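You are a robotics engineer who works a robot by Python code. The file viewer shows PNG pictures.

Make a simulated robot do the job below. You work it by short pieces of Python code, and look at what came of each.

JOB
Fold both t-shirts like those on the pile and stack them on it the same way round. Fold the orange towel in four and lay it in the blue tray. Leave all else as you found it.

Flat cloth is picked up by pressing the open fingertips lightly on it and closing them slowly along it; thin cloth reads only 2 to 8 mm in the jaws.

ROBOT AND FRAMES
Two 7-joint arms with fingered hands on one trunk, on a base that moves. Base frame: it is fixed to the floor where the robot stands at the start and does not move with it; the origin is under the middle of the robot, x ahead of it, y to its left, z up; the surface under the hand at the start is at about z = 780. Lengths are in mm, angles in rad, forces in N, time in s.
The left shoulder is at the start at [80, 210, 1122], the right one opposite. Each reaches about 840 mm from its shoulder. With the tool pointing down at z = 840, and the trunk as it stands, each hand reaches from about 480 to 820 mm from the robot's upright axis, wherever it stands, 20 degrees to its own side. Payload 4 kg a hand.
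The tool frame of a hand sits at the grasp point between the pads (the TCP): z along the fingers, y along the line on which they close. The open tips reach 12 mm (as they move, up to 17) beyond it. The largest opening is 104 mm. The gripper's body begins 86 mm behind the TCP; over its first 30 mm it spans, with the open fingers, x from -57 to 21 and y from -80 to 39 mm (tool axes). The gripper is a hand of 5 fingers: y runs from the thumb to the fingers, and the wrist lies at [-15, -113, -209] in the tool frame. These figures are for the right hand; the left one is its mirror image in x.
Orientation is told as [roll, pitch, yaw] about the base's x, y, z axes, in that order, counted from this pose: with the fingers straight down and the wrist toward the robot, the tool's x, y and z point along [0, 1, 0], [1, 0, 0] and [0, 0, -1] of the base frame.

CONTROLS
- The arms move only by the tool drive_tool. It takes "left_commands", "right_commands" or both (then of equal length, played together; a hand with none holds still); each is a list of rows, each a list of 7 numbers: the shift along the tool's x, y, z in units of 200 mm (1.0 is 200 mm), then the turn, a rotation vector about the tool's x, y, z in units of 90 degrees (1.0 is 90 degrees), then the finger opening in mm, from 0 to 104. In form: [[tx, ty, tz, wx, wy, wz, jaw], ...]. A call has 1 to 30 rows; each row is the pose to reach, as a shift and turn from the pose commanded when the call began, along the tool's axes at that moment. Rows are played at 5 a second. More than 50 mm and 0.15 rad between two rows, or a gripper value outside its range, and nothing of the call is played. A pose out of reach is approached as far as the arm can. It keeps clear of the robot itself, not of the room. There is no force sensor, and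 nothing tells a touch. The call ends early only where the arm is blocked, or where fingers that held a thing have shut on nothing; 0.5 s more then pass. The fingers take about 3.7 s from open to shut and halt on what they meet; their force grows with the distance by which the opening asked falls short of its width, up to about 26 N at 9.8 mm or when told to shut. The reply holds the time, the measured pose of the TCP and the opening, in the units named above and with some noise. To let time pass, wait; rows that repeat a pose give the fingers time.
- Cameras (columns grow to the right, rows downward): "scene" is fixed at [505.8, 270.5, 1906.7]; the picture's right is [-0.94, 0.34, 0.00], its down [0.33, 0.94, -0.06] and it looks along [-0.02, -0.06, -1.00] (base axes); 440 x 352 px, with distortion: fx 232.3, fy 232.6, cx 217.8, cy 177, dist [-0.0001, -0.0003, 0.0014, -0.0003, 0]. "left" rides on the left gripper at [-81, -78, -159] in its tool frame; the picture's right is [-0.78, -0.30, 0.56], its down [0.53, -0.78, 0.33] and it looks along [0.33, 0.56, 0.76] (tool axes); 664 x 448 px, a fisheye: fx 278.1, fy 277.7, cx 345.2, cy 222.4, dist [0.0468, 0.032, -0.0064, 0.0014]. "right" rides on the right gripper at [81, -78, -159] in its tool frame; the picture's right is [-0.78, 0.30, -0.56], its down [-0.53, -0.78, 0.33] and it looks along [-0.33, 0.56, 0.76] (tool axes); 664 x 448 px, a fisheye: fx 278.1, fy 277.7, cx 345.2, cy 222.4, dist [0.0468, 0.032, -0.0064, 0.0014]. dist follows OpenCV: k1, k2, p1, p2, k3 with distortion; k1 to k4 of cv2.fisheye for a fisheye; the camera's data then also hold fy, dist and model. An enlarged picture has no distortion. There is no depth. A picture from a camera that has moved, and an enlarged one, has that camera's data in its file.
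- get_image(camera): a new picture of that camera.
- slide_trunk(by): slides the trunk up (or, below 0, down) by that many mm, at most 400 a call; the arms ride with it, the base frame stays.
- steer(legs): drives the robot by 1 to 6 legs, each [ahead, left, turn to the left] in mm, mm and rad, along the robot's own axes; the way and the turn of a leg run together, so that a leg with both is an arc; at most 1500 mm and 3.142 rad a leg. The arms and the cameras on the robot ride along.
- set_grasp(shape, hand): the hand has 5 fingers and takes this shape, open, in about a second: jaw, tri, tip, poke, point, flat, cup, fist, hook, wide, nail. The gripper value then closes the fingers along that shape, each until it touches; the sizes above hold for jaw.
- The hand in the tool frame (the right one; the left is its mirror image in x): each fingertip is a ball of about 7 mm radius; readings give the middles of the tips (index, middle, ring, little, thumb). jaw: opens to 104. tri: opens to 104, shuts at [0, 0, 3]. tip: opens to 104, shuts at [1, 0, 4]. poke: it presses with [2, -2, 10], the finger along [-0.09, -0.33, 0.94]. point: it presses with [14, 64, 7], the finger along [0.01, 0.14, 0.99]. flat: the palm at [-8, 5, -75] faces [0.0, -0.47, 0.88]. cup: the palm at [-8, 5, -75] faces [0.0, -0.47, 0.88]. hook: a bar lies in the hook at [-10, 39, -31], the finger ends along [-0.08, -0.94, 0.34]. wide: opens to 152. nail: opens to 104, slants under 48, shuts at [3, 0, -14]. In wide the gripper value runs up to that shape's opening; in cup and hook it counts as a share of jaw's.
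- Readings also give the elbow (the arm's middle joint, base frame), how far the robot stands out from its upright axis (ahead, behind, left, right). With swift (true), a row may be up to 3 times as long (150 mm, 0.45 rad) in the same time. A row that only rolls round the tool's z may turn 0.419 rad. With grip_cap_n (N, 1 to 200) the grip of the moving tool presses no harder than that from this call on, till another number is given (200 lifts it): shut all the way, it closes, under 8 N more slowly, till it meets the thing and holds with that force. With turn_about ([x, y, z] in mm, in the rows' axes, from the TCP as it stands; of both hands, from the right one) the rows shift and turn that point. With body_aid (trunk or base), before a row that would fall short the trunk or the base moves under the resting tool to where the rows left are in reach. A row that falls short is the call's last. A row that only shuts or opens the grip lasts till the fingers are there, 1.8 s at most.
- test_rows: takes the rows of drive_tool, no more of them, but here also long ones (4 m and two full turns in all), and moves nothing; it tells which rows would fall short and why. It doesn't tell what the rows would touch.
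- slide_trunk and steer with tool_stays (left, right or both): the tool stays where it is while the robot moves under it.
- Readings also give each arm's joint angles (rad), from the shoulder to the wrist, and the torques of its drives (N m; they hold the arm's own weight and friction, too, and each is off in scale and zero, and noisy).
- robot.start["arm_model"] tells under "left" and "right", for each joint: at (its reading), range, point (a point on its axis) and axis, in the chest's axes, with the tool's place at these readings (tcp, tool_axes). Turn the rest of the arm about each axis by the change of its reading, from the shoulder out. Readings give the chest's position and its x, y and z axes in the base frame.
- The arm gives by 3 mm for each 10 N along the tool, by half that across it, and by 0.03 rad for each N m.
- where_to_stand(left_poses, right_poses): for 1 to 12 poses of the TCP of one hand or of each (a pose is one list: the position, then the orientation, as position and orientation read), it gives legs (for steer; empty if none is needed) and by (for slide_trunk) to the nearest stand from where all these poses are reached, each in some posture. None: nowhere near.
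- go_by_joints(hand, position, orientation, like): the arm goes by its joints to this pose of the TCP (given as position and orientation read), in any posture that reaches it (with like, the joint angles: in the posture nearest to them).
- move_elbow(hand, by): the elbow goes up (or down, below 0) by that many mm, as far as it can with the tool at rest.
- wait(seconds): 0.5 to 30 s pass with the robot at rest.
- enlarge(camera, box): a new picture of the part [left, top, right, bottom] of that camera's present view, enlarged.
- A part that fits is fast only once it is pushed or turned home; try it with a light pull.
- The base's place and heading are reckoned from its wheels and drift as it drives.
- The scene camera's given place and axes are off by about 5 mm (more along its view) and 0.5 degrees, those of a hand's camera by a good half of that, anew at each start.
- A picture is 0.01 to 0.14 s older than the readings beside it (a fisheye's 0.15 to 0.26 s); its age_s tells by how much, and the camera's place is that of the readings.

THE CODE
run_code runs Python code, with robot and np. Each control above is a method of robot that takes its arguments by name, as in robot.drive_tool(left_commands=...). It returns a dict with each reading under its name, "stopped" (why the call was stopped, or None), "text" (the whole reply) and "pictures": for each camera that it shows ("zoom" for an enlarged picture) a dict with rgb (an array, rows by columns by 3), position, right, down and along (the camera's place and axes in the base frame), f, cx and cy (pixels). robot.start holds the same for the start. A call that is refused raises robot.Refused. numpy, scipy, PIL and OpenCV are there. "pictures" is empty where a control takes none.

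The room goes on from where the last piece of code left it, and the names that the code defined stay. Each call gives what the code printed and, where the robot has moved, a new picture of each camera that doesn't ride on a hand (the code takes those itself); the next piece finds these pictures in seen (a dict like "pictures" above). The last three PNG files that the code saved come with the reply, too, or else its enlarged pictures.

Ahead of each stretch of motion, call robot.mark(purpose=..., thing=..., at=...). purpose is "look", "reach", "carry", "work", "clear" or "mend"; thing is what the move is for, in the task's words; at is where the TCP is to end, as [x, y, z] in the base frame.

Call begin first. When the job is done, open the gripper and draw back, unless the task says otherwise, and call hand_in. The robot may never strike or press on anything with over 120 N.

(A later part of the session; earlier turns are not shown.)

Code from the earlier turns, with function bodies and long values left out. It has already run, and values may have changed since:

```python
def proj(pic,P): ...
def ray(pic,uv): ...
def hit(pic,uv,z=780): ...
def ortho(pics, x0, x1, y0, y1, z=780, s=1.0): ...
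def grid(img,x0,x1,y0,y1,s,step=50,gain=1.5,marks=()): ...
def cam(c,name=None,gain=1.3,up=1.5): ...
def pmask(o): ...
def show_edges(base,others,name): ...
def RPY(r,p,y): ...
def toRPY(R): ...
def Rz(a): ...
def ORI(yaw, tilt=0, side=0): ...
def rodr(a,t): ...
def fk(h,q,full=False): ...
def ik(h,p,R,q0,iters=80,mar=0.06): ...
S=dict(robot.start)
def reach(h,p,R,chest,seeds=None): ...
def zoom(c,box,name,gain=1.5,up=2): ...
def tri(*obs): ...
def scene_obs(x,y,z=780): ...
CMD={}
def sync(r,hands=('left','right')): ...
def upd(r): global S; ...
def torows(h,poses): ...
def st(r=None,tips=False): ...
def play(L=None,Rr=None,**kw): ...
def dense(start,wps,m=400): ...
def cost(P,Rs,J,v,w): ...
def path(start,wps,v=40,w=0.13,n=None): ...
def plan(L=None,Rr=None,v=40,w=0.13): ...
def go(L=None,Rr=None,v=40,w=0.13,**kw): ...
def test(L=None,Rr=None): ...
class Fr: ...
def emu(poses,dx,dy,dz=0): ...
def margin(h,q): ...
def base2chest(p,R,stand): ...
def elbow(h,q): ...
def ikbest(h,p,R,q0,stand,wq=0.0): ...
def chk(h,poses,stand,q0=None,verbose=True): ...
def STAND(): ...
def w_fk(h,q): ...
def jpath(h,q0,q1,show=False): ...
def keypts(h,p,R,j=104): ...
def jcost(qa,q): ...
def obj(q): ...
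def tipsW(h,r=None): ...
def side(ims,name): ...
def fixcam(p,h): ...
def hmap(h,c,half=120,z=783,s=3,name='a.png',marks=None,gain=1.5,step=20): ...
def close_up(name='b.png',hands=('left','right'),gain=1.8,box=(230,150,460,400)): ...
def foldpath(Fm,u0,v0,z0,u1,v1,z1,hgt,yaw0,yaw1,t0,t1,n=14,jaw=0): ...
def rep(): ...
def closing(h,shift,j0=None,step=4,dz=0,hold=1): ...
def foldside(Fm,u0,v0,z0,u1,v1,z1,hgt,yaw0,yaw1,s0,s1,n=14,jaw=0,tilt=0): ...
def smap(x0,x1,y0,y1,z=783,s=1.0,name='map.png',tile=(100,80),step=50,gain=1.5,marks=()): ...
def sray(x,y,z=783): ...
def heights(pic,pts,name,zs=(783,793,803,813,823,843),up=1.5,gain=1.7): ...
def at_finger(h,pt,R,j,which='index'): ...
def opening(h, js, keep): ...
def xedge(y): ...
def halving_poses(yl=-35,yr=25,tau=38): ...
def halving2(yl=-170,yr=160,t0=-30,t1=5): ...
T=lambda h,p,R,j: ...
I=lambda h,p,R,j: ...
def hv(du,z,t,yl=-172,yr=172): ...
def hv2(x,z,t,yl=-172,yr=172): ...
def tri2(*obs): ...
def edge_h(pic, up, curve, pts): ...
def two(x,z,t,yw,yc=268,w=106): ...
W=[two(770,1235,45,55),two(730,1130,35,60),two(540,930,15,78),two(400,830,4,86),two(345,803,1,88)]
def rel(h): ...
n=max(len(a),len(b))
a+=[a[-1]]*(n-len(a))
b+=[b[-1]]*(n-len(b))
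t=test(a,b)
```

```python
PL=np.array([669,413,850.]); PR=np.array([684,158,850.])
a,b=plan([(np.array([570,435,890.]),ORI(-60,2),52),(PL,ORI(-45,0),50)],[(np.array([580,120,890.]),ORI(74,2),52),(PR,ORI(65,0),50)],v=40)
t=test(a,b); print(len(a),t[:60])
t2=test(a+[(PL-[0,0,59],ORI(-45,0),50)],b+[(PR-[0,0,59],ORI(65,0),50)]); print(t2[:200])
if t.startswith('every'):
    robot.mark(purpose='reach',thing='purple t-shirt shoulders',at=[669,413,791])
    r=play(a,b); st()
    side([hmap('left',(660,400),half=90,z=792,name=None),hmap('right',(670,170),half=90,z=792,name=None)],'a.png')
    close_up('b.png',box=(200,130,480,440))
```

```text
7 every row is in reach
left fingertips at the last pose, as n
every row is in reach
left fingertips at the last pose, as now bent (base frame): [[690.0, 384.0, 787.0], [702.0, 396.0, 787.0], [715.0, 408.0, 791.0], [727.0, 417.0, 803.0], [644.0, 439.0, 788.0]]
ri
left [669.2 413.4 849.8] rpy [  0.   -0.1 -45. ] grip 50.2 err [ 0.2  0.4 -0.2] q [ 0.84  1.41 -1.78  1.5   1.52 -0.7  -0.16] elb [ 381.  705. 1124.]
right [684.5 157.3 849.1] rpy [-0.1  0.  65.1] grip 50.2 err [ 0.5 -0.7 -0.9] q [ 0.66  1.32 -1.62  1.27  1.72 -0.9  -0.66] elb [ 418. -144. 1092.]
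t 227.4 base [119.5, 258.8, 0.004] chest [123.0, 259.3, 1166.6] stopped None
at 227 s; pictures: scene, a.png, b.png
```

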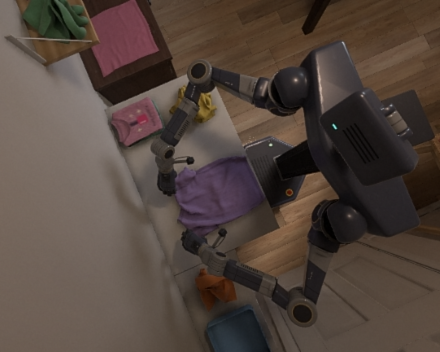

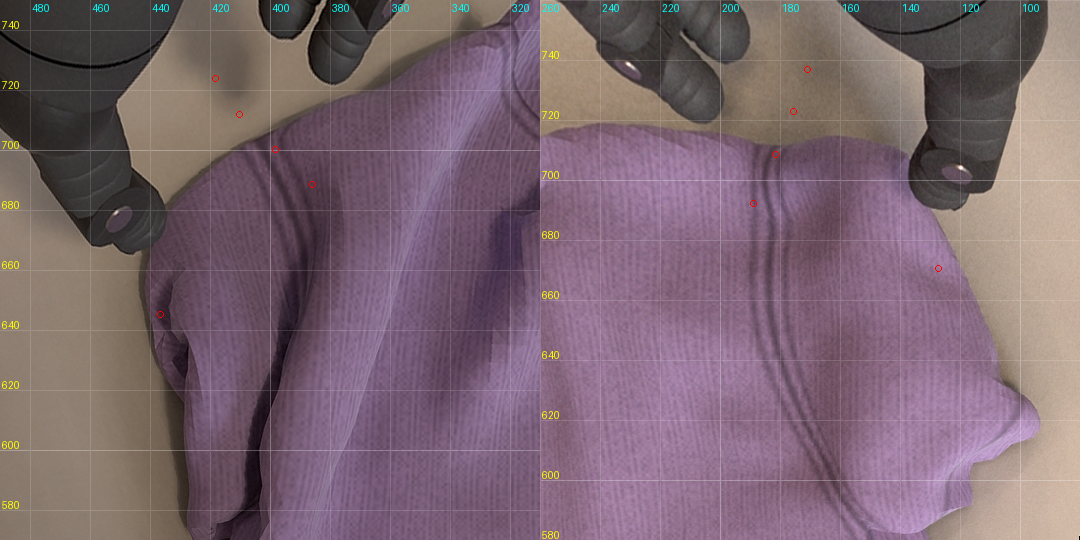

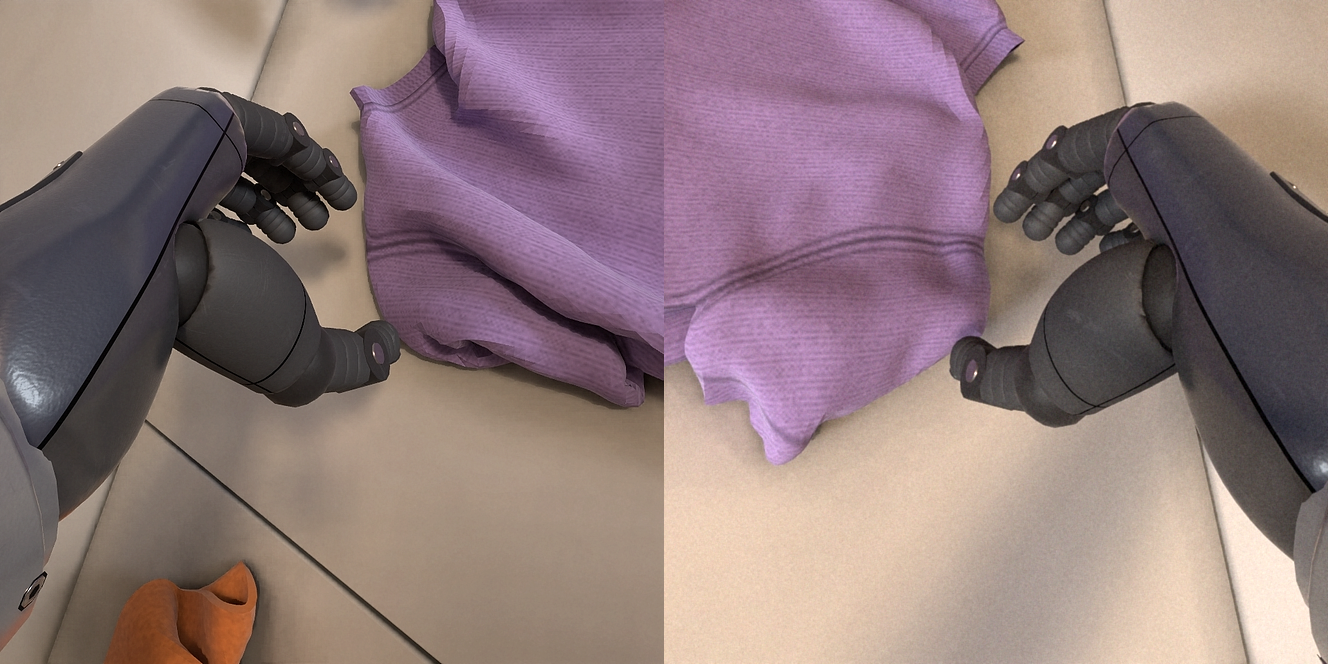

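```python
PL=np.array([683,407,791.]); PR=np.array([689,163,791.])
a,b=plan([(PL+[0,0,25],ORI(-58,0),48),(PL,ORI(-58,0),48)],[(PR+[0,0,25],ORI(70,0),48),(PR,ORI(70,0),48)],v=16)
robot.mark(purpose='reach',thing='purple t-shirt shoulders',at=[683,407,791])
r=play(a,b,grip_cap_n=8); rep()
r=play(closing('left',[0,0,0]),closing('right',[0,0,0]),grip_cap_n=8); rep()
robot.mark(purpose='mend',thing='purple t-shirt',at=[650,400,900])
r=go([(np.array([675,405,830.]),ORI(-62,3),0),(np.array([640,400,910.]),ORI(-70,12),0)],[(np.array([682,160,830.]),ORI(72,3),0),(np.array([655,150,910.]),ORI(76,12),0)],v=25); rep()
cam('left','a.png'); cam('right','b.png')
def two2(x,z,t,yw,yc=272,w=130,sk=0.07): return (np.array([x-w*sk,yc+w,z]),ORI(-yw+4,t),0),(np.array([x+w*sk,yc-w,z]),ORI(yw+4,t),0)
for xx in (285,):
  for t_,yw in ((30,90),(45,90),(45,100),(60,90),(20,100)):
    W=[two2(450,1150,t_,80),two2(xx,1230,t_,yw),two2(xx,1080,t_*0.7,yw),two2(420,900,10,85),two2(740,815,10,70)]
    a,b=plan([w[0] for w in W],[w[1] for w in W],v=40); print(t_,yw,len(a),test(a,b)[:250].replace('\n',' | '))
```

```text
l z 792.8 err [0.6 0.1 1.8] g 48.6 tipz [788.6 789.  792.7 805.3 790. ] tq [-0.62, 10.04, 3.7, 0.34, -0.09, 0.2, -0.09]
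r z 793.3 err [ 0.6 -0.3  2.3] g 48.4 tipz [789.6 789.5 792.6 805.2 790.6] tq [1.06, 10.69, 3.27, 1.19, -0.08, 0.06, 0.05]
l z 791.9 err [ 1.  -0.3  0.9] g 15.1 tipz [789.4 788.9 791.7 804.  792.1] tq [-0.02, 11.23, 3.94, 0.71, -0.07, 0.24, -0.05]
r z 792.5 err [0.8 0.1 1.5] g 13.3 tipz [789.2 788.9 792.7 804.1 791. ] tq [1.7, 11.76, 3.41, 1.22, -0.18, 0.16, 0.06]
l z 910.2 err [0.1 0.  0.2] g 10.4 tipz [909.4 909.  911.8 923.9 907.1] tq [-0.39, 10.96, 5.53, 1.38, 0.56, 0.69, 0.03]
r z 909.9 err [-0.2 -0.2 -0.1] g 7.5 tipz [908.8 909.1 910.3 923.4 907.9] tq [0.9, 12.62, 5.53, 2.63, 0.62, 0.71, 0.2]
30 90 31 left hand would fall short: row 13, 14, 15, 16, 17, 18, 19, 20, 21, 22, 23 (row 13: the arm would meet the robot's body; short by 6.0 mm and 0.017 rad; another posture of the arm reaches the last pose; with body_aid the robot looks for a place from w
45 90 31 left hand would fall short: row 13, 14, 15, 16, 17, 18, 19, 20, 21, 22, 23, 24, 25, 26 (row 13: the arm would meet the robot's body; short by 16.0 mm and 0.035 rad; another posture of the arm reaches the last pose; with body_aid the robot looks for a
45 100 31 left hand would fall short: row 13, 14, 15, 16, 17, 18, 19, 20, 21, 22, 23, 24 (row 13: the arm would meet the robot's body; short by 4.0 mm and 0.017 rad; another posture of the arm reaches the last pose; with body_aid the robot looks for a place fr
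60 90 31 left hand would fall short: row 12, 13, 14, 15, 16, 17, 18, 19, 20 (row 12: the arm would meet the robot's body; short by 6.0 mm and 0.0 rad; another posture of the arm reaches the last pose; with body_aid the robot looks for a place from which the r
20 100 31 left hand would fall short: row 14, 15, 16, 17, 18, 19, 20, 21, 22, 23 (row 14: the arm would meet the robot's body; short by 22.0 mm and 0.017 rad; another posture of the arm reaches the last pose; with body_aid the robot looks for a place from whic
at 235 s; pictures: scene, a.png, b.png
```

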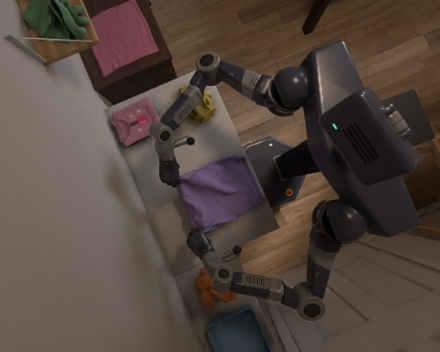

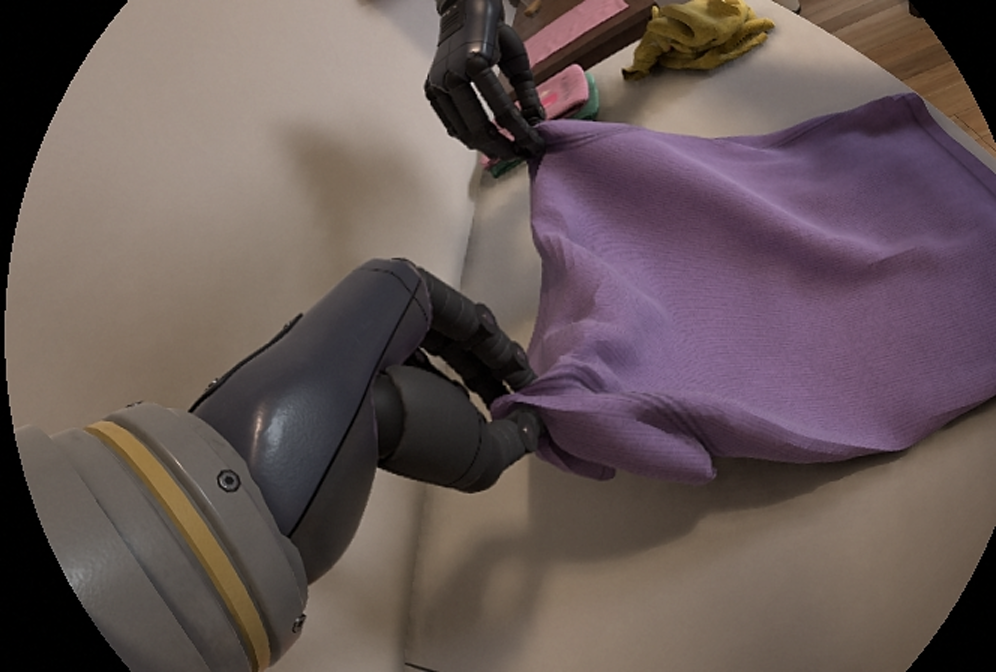

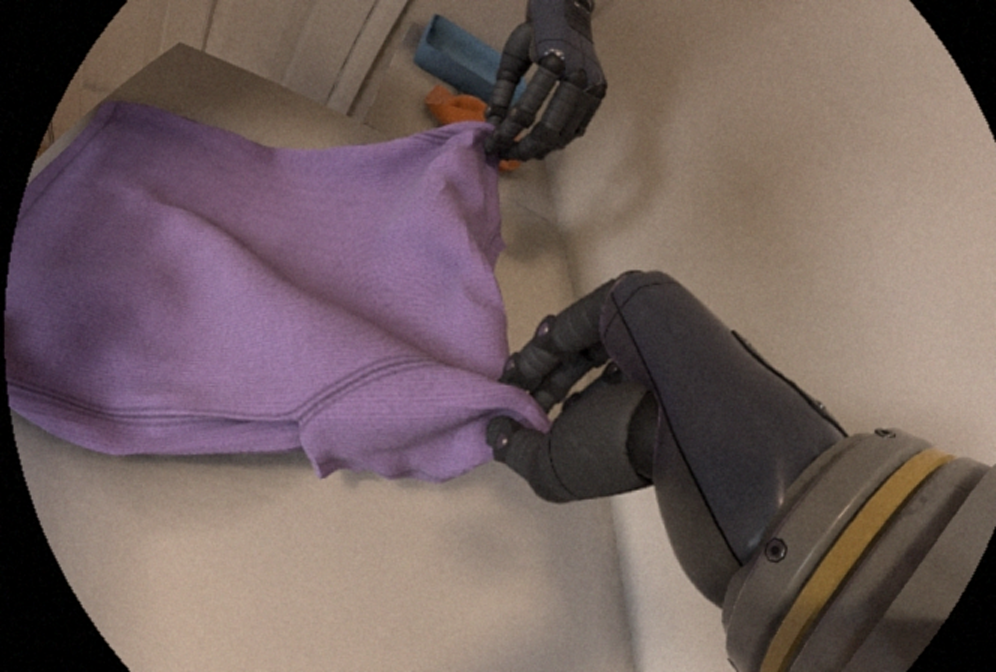

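```python
for xx,zz in ((285,1050),(285,1120),(305,1080)):
  for t_,yw in ((15,115),(30,115),(15,125),(30,125),(0,110)):
    W=[two2(470,1130,t_,95),two2(xx+40,1220,t_,yw),two2(xx,zz,t_*0.7,yw),two2(420,900,10,95),two2(740,815,10,70)]
    a,b=plan([w[0] for w in W],[w[1] for w in W],v=40); print(xx,zz,t_,yw,len(a),test(a,b)[:170].replace('\n',' | '))
```

```text
285 1050 15 115 30 every row is in reach | left fingertips at the last pose, as now bent (base frame): [[730.0, 391.0, 814.0], [745.0, 397.0, 814.0], [758.0, 408.0, 816.0], [773.0, 415.0, 828
285 1050 30 115 30 every row is in reach | left fingertips at the last pose, as now bent (base frame): [[730.0, 391.0, 814.0], [745.0, 397.0, 814.0], [758.0, 408.0, 816.0], [773.0, 415.0, 828
285 1050 15 125 30 every row is in reach | left fingertips at the last pose, as now bent (base frame): [[730.0, 391.0, 814.0], [745.0, 397.0, 814.0], [758.0, 408.0, 816.0], [773.0, 415.0, 828
285 1050 30 125 30 every row is in reach | left fingertips at the last pose, as now bent (base frame): [[730.0, 391.0, 814.0], [745.0, 397.0, 814.0], [758.0, 408.0, 816.0], [773.0, 415.0, 828
285 1050 0 110 30 left hand would fall short: row 17 (row 17: the arm would meet the robot's body; short by 9.0 mm and 0.017 rad; another posture of the arm reaches the last pose; with bod
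285 1120 15 115 30 every row is in reach | left fingertips at the last pose, as now bent (base frame): [[730.0, 391.0, 814.0], [745.0, 397.0, 814.0], [758.0, 408.0, 816.0], [773.0, 415.0, 828
285 1120 30 115 30 every row is in reach | left fingertips at the last pose, as now bent (base frame): [[730.0, 391.0, 814.0], [745.0, 397.0, 814.0], [758.0, 408.0, 816.0], [773.0, 415.0, 828
285 1120 15 125 30 every row is in reach | left fingertips at the last pose, as now bent (base frame): [[730.0, 391.0, 814.0], [745.0, 397.0, 814.0], [758.0, 408.0, 816.0], [773.0, 415.0, 828
285 1120 30 125 30 every row is in reach | left fingertips at the last pose, as now bent (base frame): [[730.0, 391.0, 814.0], [745.0, 397.0, 814.0], [758.0, 408.0, 816.0], [773.0, 415.0, 828
285 1120 0 110 30 left hand would fall short: row 15 (row 15: the arm would meet the robot's body; short by 21.0 mm and 0.017 rad; another posture of the arm reaches the last pose; with bo
305 1080 15 115 29 every row is in reach | left fingertips at the last pose, as now bent (base frame): [[730.0, 391.0, 814.0], [745.0, 397.0, 814.0], [758.0, 408.0, 816.0], [773.0, 415.0, 828
305 1080 30 115 29 every row is in reach | left fingertips at the last pose, as now bent (base frame): [[730.0, 391.0, 814.0], [745.0, 397.0, 814.0], [758.0, 408.0, 816.0], [773.0, 415.0, 828
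305 1080 15 125 30 every row is in reach | left fingertips at the last pose, as now bent (base frame): [[730.0, 391.0, 814.0], [745.0, 397.0, 814.0], [758.0, 408.0, 816.0], [773.0, 415.0, 828
305 1080 30 125 30 every row is in reach | left fingertips at the last pose, as now bent (base frame): [[730.0, 391.0, 814.0], [745.0, 397.0, 814.0], [758.0, 408.0, 816.0], [773.0, 415.0, 828
305 1080 0 110 29 every row is in reach | left fingertips at the last pose, as now bent (base frame): [[730.0, 391.0, 814.0], [745.0, 397.0, 814.0], [758.0, 408.0, 816.0], [773.0, 415.0, 828
at 235 s; pictures: scene
```

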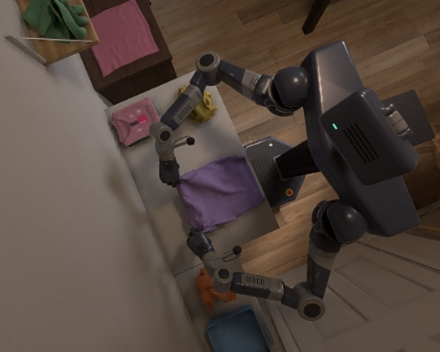

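```python
W=[two2(520,1090,22,90,yc=268),two2(360,1235,28,112,yc=262,w=131),two2(288,1215,25,116,yc=260,w=132)]
a,b=plan([w[0] for w in W],[w[1] for w in W],v=35); t=test(a,b); print(len(a),t[:170])
if t.startswith('every'):
    robot.mark(purpose='mend',thing='purple t-shirt',at=[288,260,1215])
    r=play(a,b); st()
    cam('left','a.png',1.6); cam('right','b.png',1.6); smap(50,550,0,550,s=1.4,name='map.png')
```

```text
15 every row is in reach
left fingertips at the last pose, as now bent (base frame): [[269.0, 386.0, 1216.0], [284.0, 379.0, 1216.0], [301.0, 378.0, 1217.0], [317.0, 375.0, 
left [ 278.4  392.6 1214.1] rpy [   0.2  -25.1 -112. ] grip 10.4 err [-0.4  0.6 -0.9] q [ 1.02  1.41 -0.39  2.09  2.77 -1.61 -0.28] elb [ 344.  724. 1102.]
right [ 296.8  127.6 1214.6] rpy [  0.3 -25.  119.9] grip 7.3 err [-0.4 -0.4 -0.4] q [ 0.97  1.44 -0.52  2.    2.78 -1.65 -0.44] elb [ 360. -199. 1112.]
t 238.9 base [119.5, 258.8, 0.004] chest [121.9, 259.2, 1167.0] stopped None
at 241 s; pictures: scene, a.png, b.png, map.png
```

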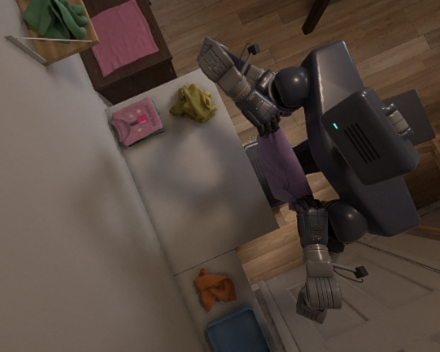

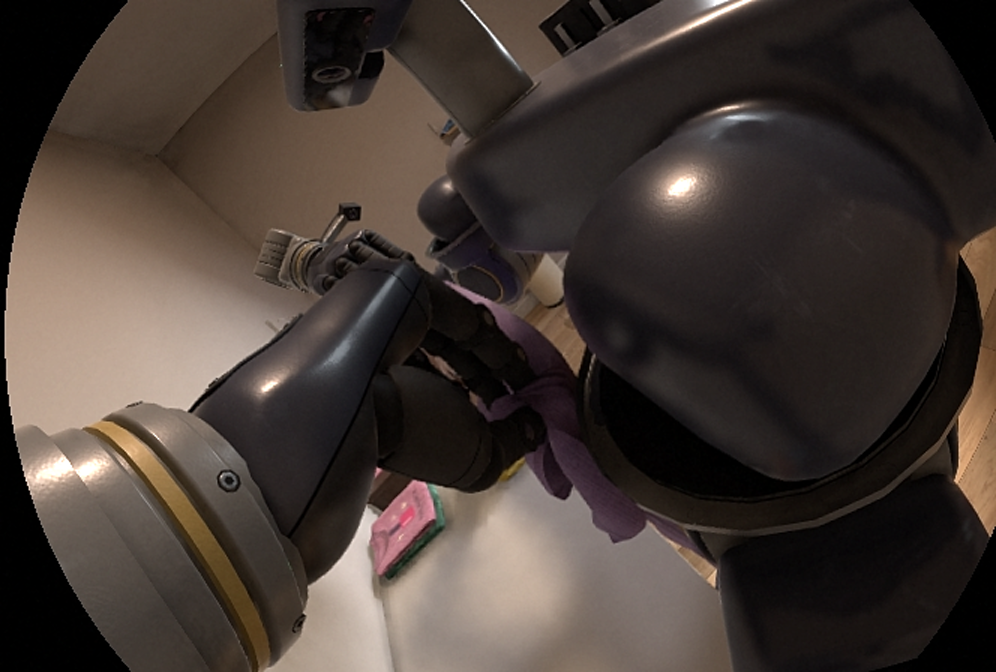

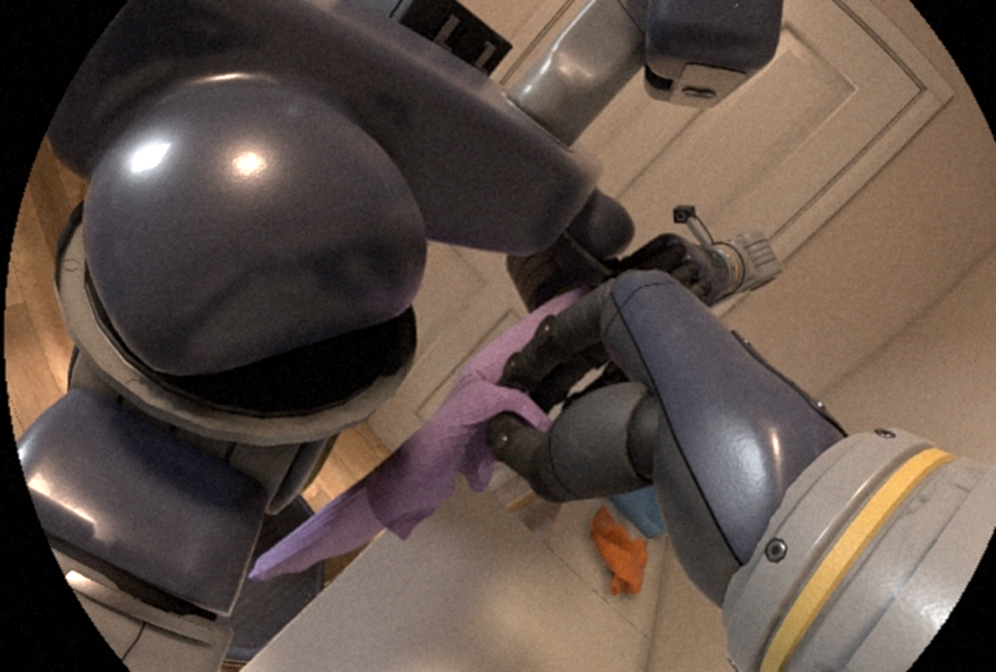

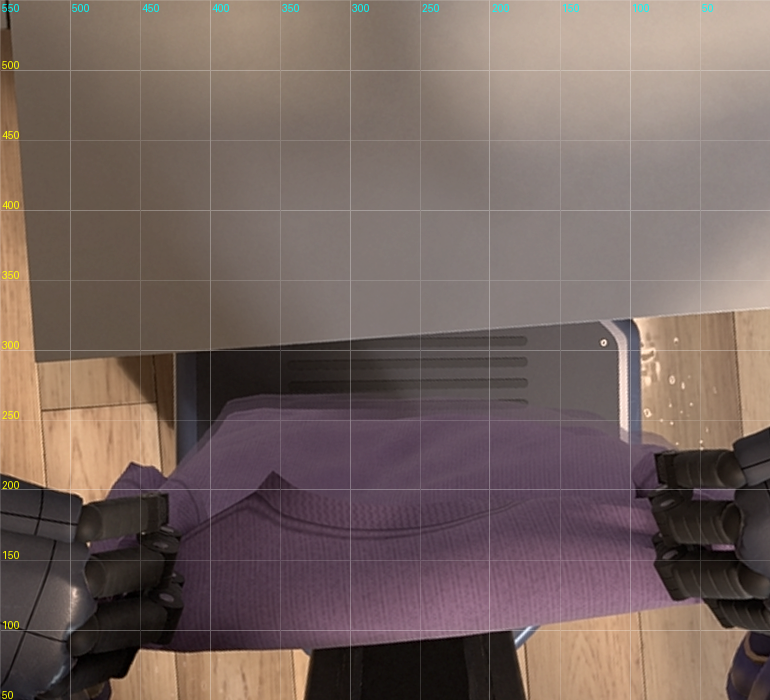

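```python
smap(50,450,0,550,s=1.6,name='map.png',tile=(160,130),gain=2.2)
zoom('right',[130,160,400,440],'b.png',2.2,1.2); zoom('left',[300,160,560,420],'a.png',2.2,1.2)
```

```text
at 241 s; pictures: map.png, b.png, a.png
```

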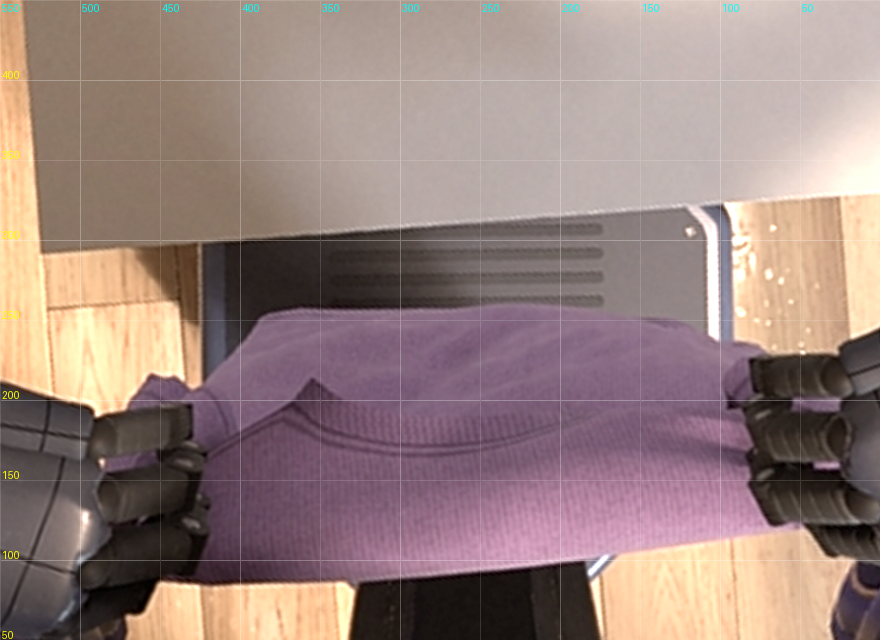

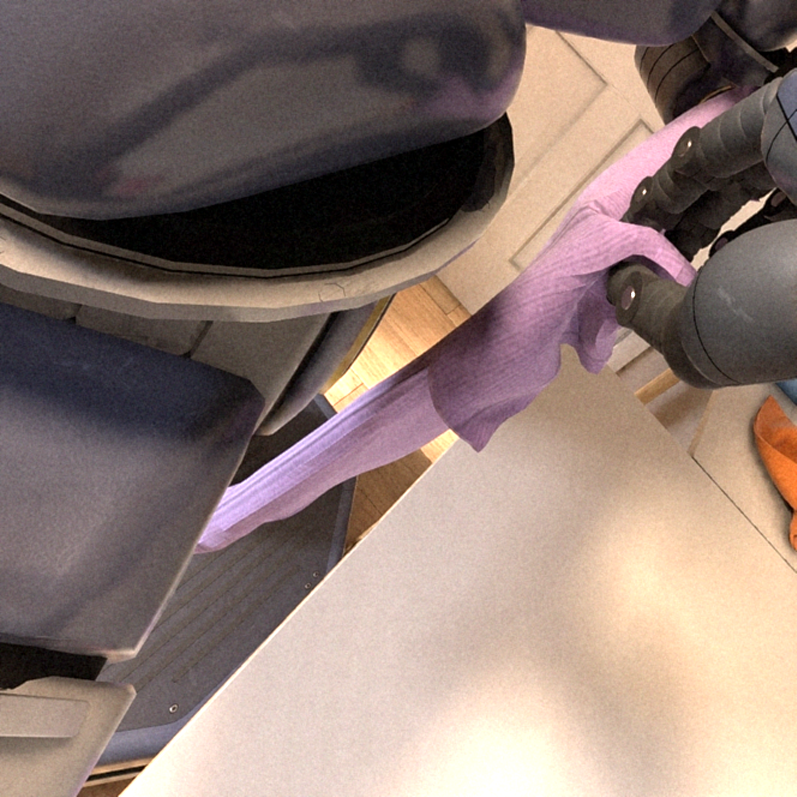

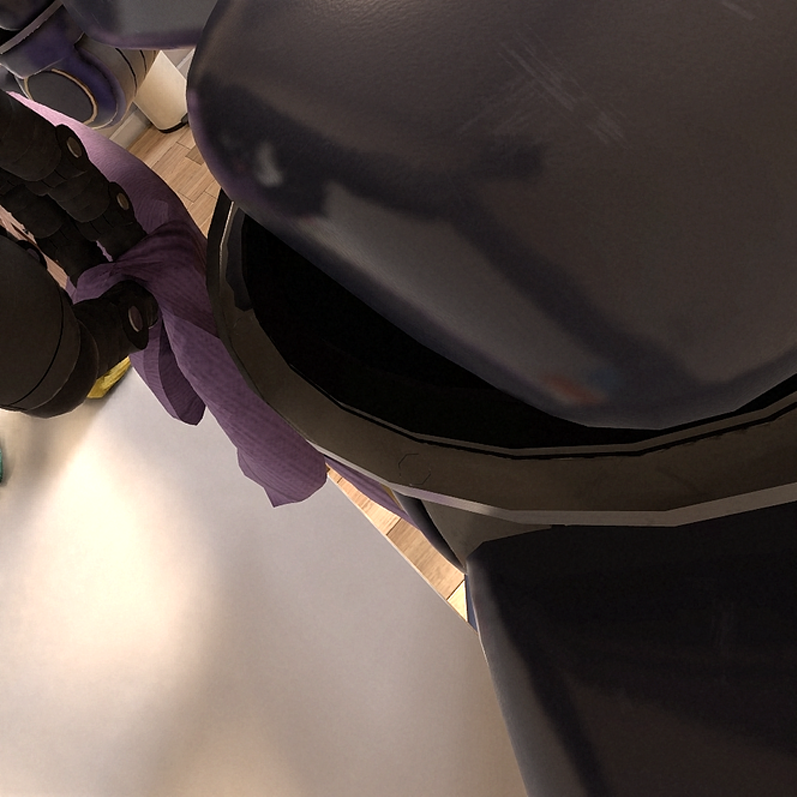

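```python
W=[two2(288,1080,20,116,yc=260,w=132),two2(330,960,15,108,yc=260,w=132),two2(450,890,10,92,yc=262,w=132),two2(700,872,8,76,yc=268,w=132)]
a,b=plan([w[0] for w in W],[w[1] for w in W],v=32); t=test(a,b); print(len(a),t[:170])
if t.startswith('every'):
    robot.mark(purpose='mend',thing='purple t-shirt',at=[700,268,872])
    r=play(a,b); st()
    cam('left','a.png',1.4); cam('right','b.png',1.4); smap(280,850,0,550,s=1.6,name='map.png')
```

```text
21 every row is in reach
left fingertips at the last pose, as now bent (base frame): [[688.0, 389.0, 870.0], [705.0, 394.0, 870.0], [718.0, 403.0, 873.0], [734.0, 408.0, 885
left [691.4 400.  871.5] rpy [  0.2  -8.2 -72.1] grip 10.4 err [ 0.6  0.  -0.5] q [ 0.69  1.03 -1.12  1.18  1.54 -1.26 -1.  ] elb [ 382.  644. 1006.]
right [710.1 135.6 871.6] rpy [ 0.  -7.8 80.1] grip 7.3 err [ 0.9 -0.4 -0.4] q [ 0.56  1.11 -1.1   0.98  1.64 -1.32 -1.17] elb [ 416. -106. 1027.]
t 246.5 base [119.5, 258.8, 0.004] chest [123.4, 259.2, 1167.4] stopped None
at 247 s; pictures: scene, a.png, b.png, map.png
```

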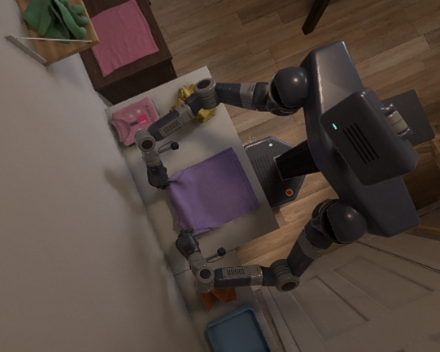

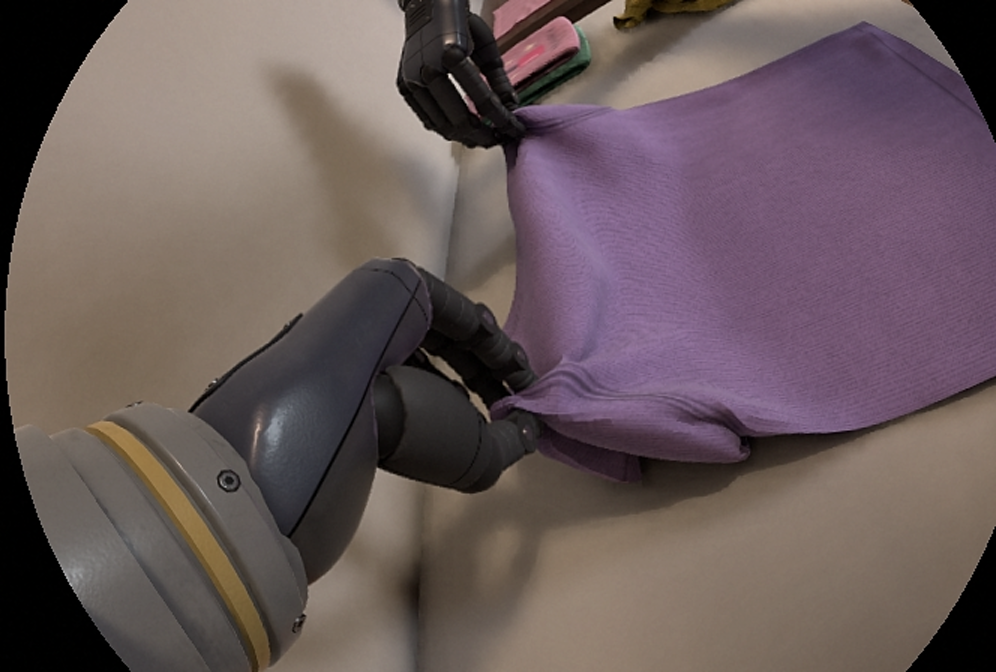

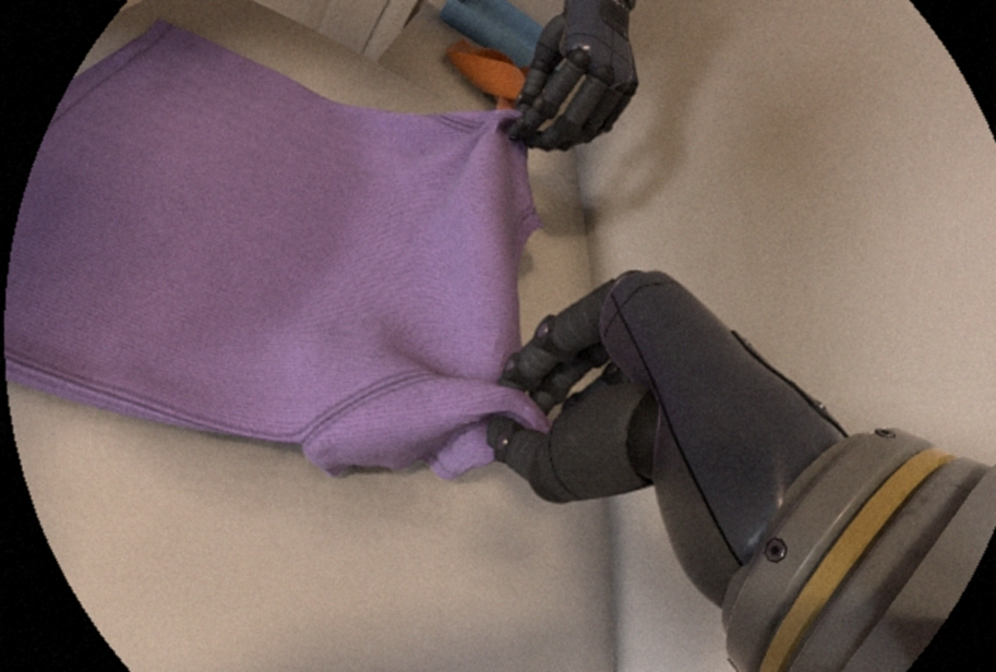

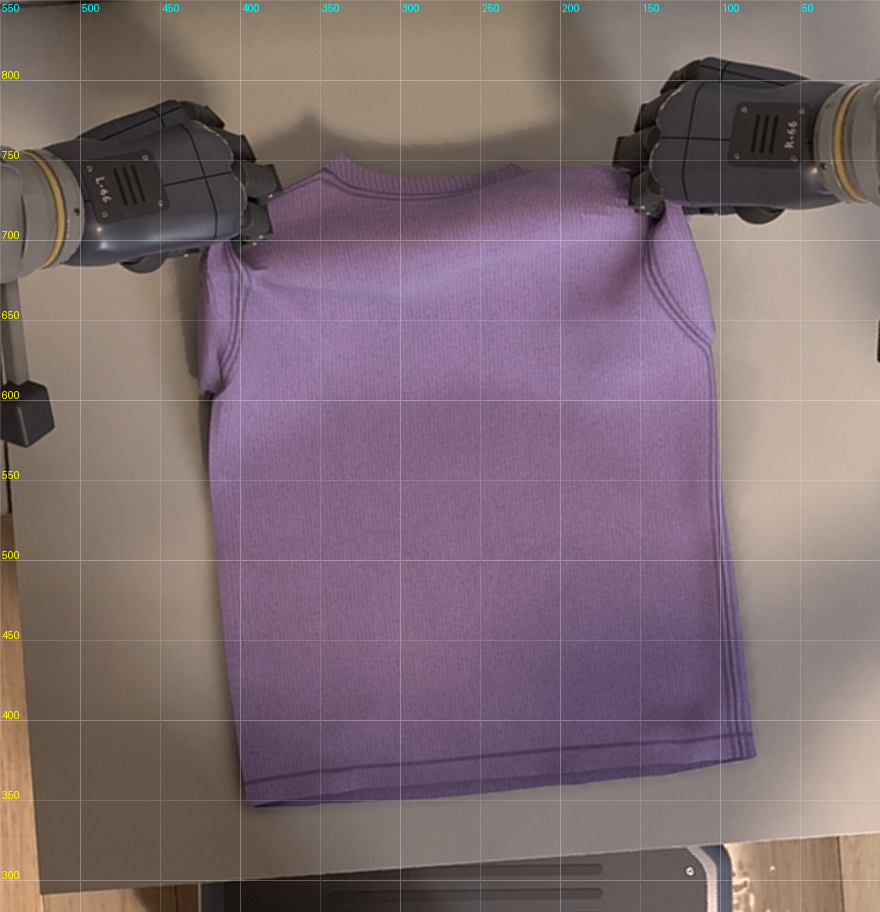

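```python
W=[two2(684,848,6,77,yc=267,w=132,sk=0.08),two2(662,820,3,78,yc=265,w=132,sk=0.09),two2(655,803,0,78,yc=264,w=132,sk=0.09)]
a,b=plan([w[0] for w in W],[w[1] for w in W],v=22); t=test(a,b); print(len(a),t[:170])
if t.startswith('every'):
    robot.mark(purpose='mend',thing='purple t-shirt',at=[655,264,803])
    r=play(a,b); st()
    cam('left','a.png',1.4); cam('right','b.png',1.4); smap(280,850,0,550,s=1.6,name='map.png')
```

```text
4 every row is in reach
left fingertips at the last pose, as now bent (base frame): [[640.0, 385.0, 800.0], [657.0, 390.0, 800.0], [671.0, 398.0, 803.0], [687.0, 401.0, 815
left [643.9 396.6 802.7] rpy [  0.   -0.3 -74. ] grip 10.4 err [ 0.8  0.6 -0.3] q [ 0.75  0.91 -1.25  1.3   1.37 -1.24 -0.96] elb [356. 642. 977.]
right [667.3 130.8 803.1] rpy [-0.2 -0.1 82.3] grip 7.3 err [ 0.4 -1.2  0.1] q [ 0.63  1.   -1.24  1.11  1.5  -1.26 -1.14] elb [ 392. -112. 1000.]
t 248.7 base [119.5, 258.8, 0.004] chest [123.0, 259.1, 1166.5] stopped None
at 249 s; pictures: scene, a.png, b.png, map.png
```

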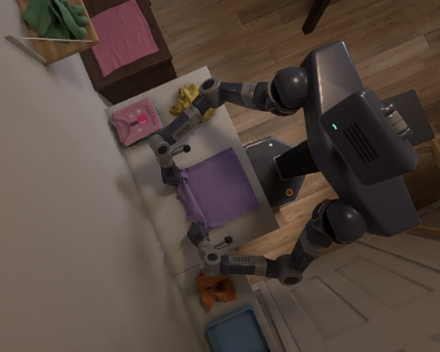

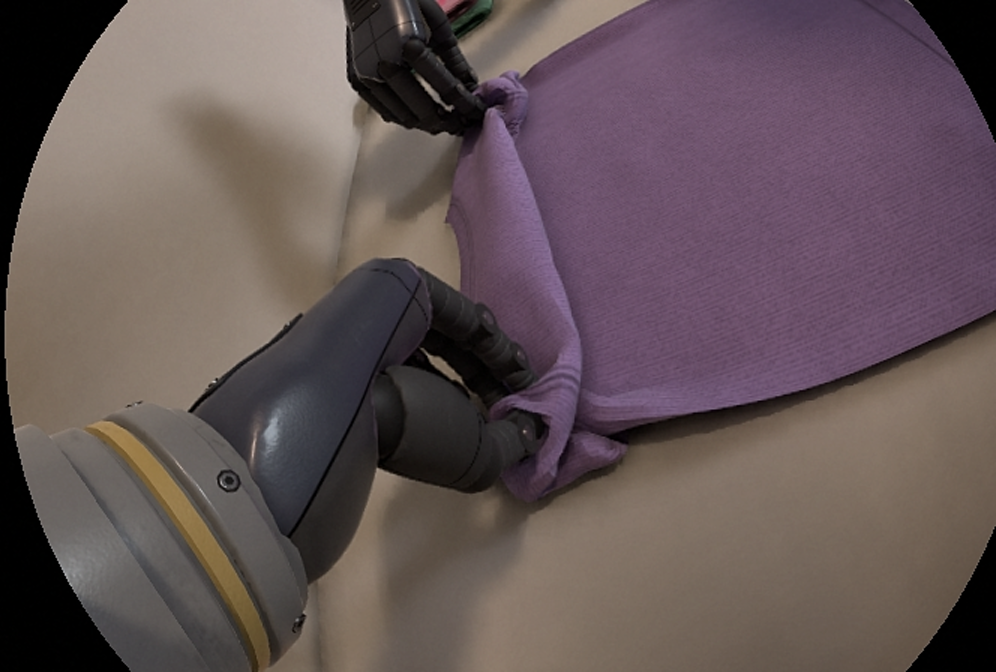

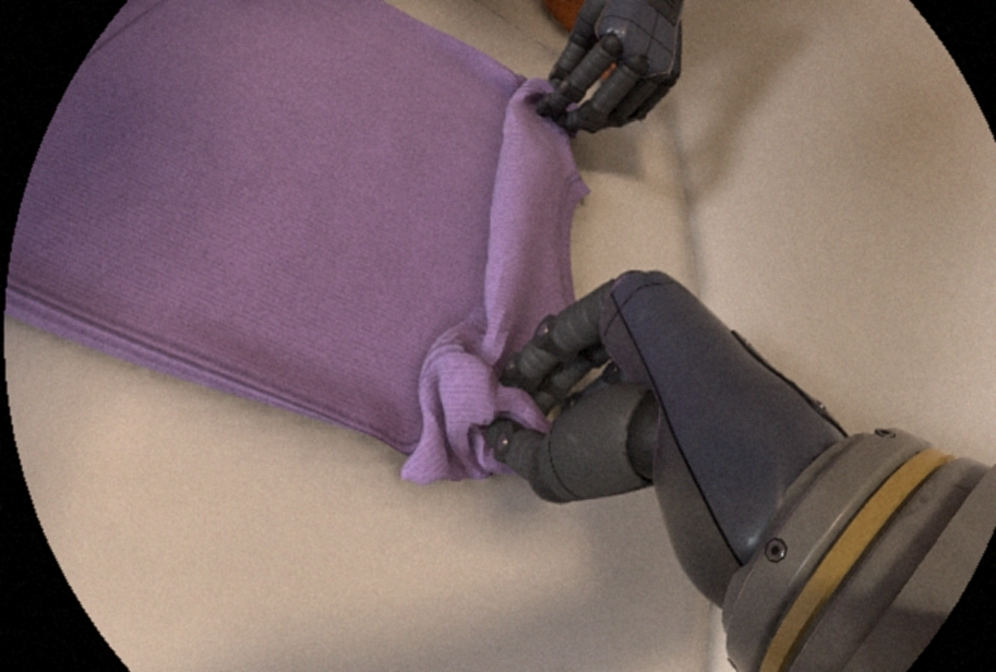

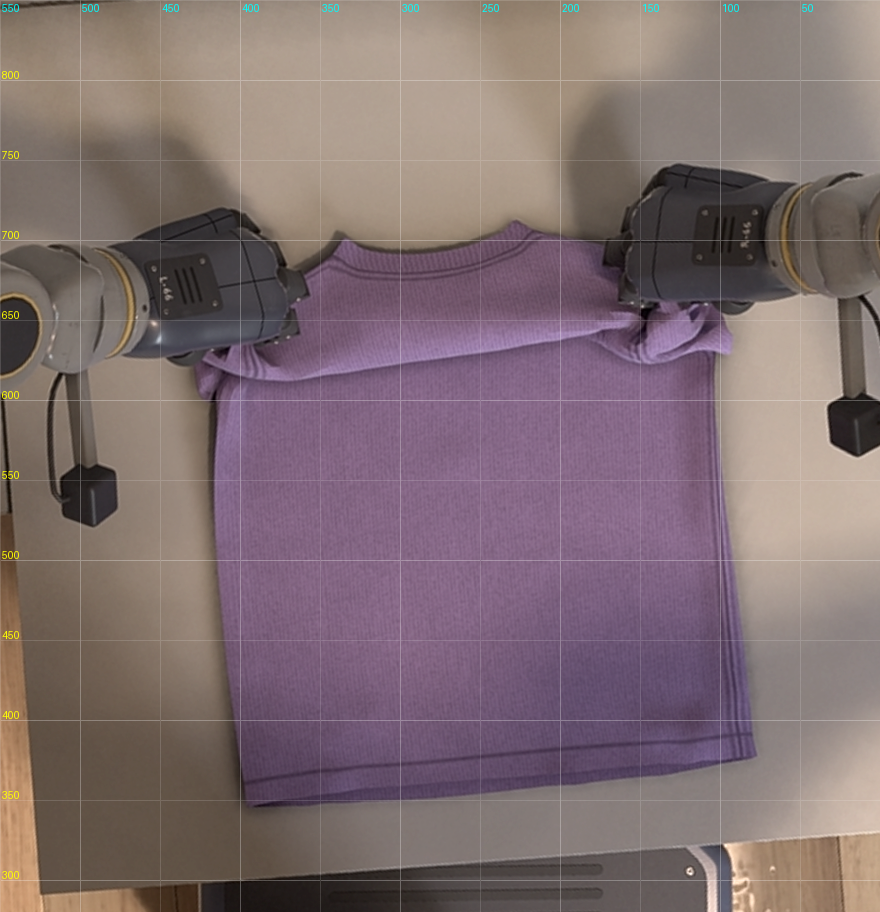

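```python
W=[two2(700,806,2,76,yc=268,w=132,sk=0.09),two2(748,804,4,74,yc=272,w=132,sk=0.09)]
a,b=plan([w[0] for w in W],[w[1] for w in W],v=22); t=test(a,b); print(len(a),t[:170])
if t.startswith('every'):
    robot.mark(purpose='mend',thing='purple t-shirt',at=[748,272,804])
    r=play(a,b); st()
    cam('left','a.png',1.4); cam('right','b.png',1.4); smap(280,850,0,550,s=1.6,name='map.png')
```

```text
5 every row is in reach
left fingertips at the last pose, as now bent (base frame): [[734.0, 393.0, 802.0], [750.0, 399.0, 802.0], [764.0, 408.0, 805.0], [779.0, 413.0, 817
left [736.5 404.  803.8] rpy [  0.1  -4.  -70.2] grip 10.4 err [ 0.4 -0.  -0.2] q [ 0.5   1.04 -1.09  0.83  1.52 -1.18 -1.16] elb [ 413.  607. 1007.]
right [760.6 139.3 804.5] rpy [ 0.  -3.8 78.2] grip 7.3 err [ 0.7 -0.7  0.5] q [ 0.3   1.15 -1.06  0.52  1.64 -1.24 -1.39] elb [ 453.  -48. 1036.]
t 250.4 base [119.5, 258.8, 0.004] chest [123.3, 259.1, 1166.6] stopped None
at 250 s; pictures: scene, a.png, b.png, map.png
```

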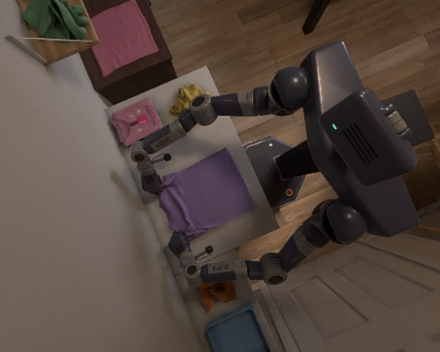

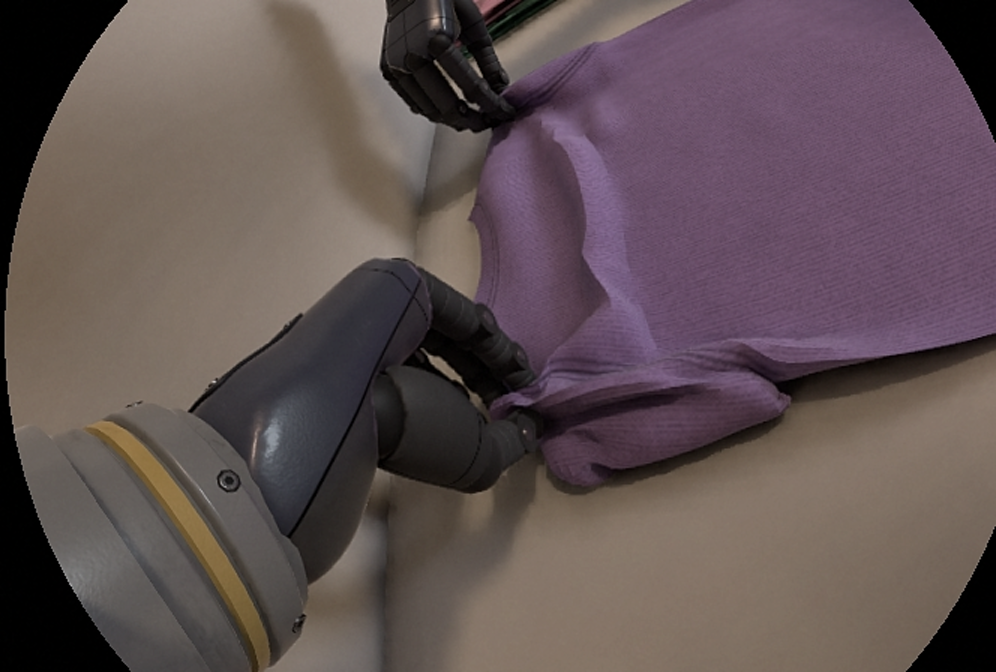

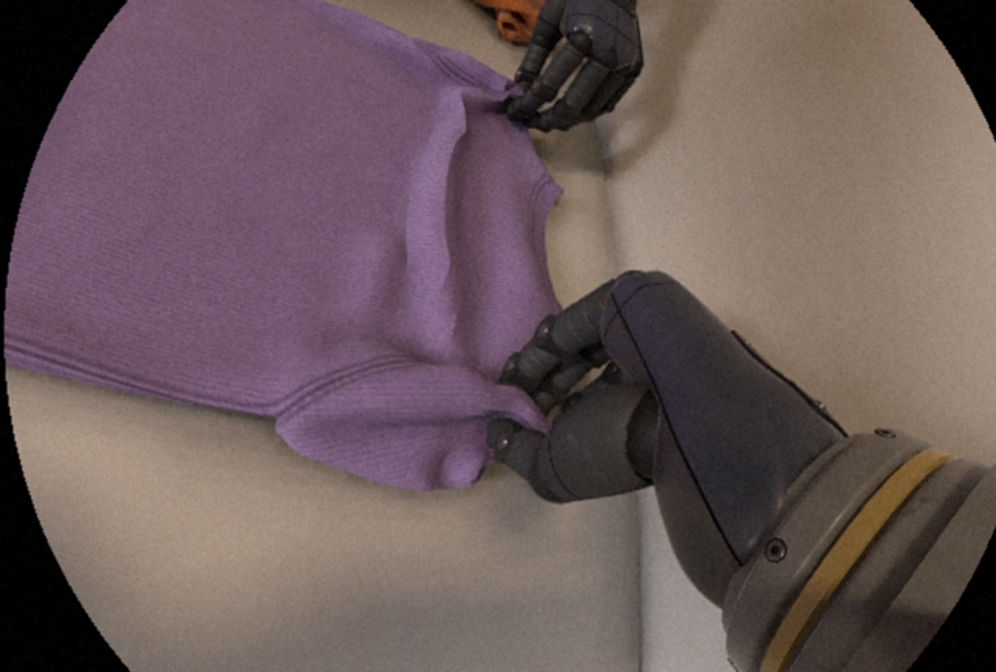

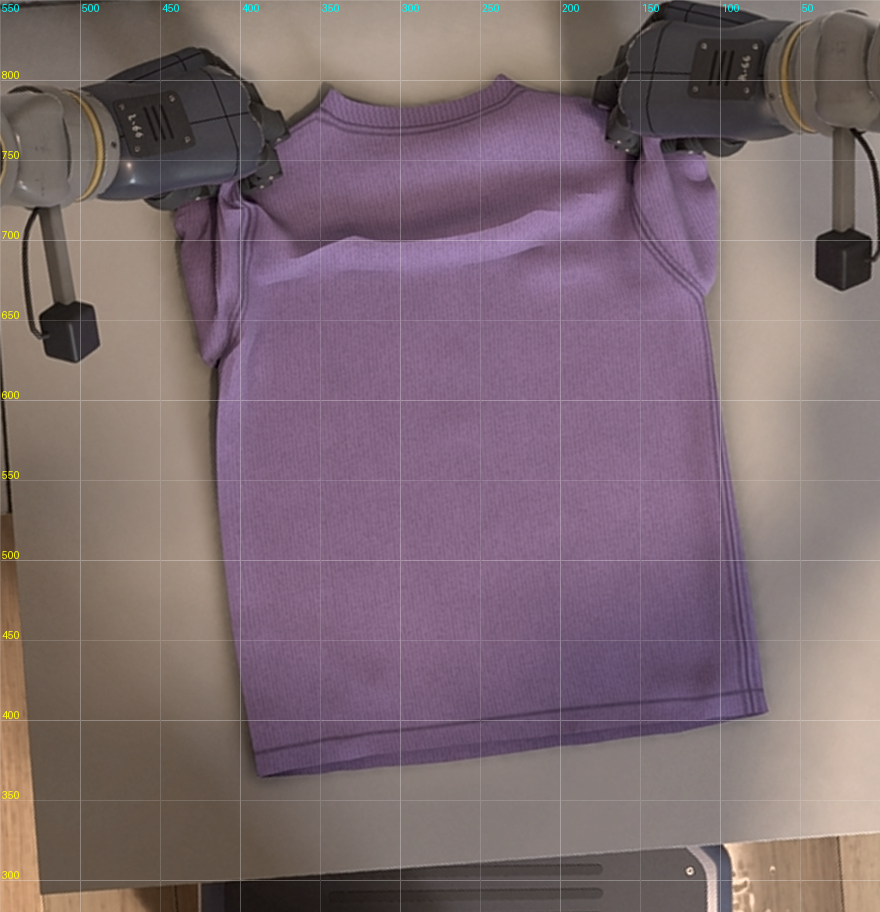

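```python
def rel2(h,zp=797,js=(16,24,34,44,54,64),up=830):
    p,R,j=CMD[h]; out=[]
    p0=p.copy(); p0[2]=zp+2
    g=S[h+'_grip_width']
    yv=R[:,1].copy(); yv[2]=0; yv/=np.linalg.norm(yv)
    for k,jj in enumerate(js):
        q=p0-yv*((jj-g)/2+1.0*k); q[2]=zp if k>0 else zp+2
        out.append((q,R,jj))
    q=out[-1][0].copy()-yv*6; q[2]=up; out.append((q,R,js[-1]))
    return out
a=rel2('left'); b=rel2('right')
a+=path(a[-1],[(np.array([690,470,875.]),ORI(-62,4),52)]); b+=path(b[-1],[(np.array([715,75,875.]),ORI(72,4),52)])
n=max(len(a),len(b)); a+=[a[-1]]*(n-len(a)); b+=[b[-1]]*(n-len(b))
t=test(a,b); print(len(a),t[:100])
if t.startswith('every'):
    robot.mark(purpose='mend',thing='purple t-shirt',at=[690,470,875])
    r=play(a,b); st()
    smap(280,850,0,550,s=1.6,name='map.png')
    side([hmap('left',(700,420),half=100,z=790,name=None),hmap('right',(720,130),half=100,z=790,name=None)],'a.png')
    close_up('b.png',box=(220,130,500,440))
```

```text
9 every row is in reach
left fingertips at the last pose, as now bent (base frame): [[690.0, 459.0, 87
left [690.1 471.  874.5] rpy [  0.2  -4.1 -62.2] grip 52.0 err [ 0.1  1.  -0.5] q [ 0.83  1.05 -1.13  1.23  1.47 -1.28 -0.9 ] elb [ 358.  670. 1010.]
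right [714.9  73.7 875.1] rpy [-0.2 -4.1 72.1] grip 52.0 err [-0.1 -1.3  0.1] q [ 0.67  1.14 -1.13  1.02  1.6  -1.32 -1.09] elb [ 400. -132. 1034.]
t 252.6 base [119.4, 258.8, 0.004] chest [122.5, 259.0, 1167.2] stopped None
at 253 s; pictures: scene, map.png, a.png, b.png
```

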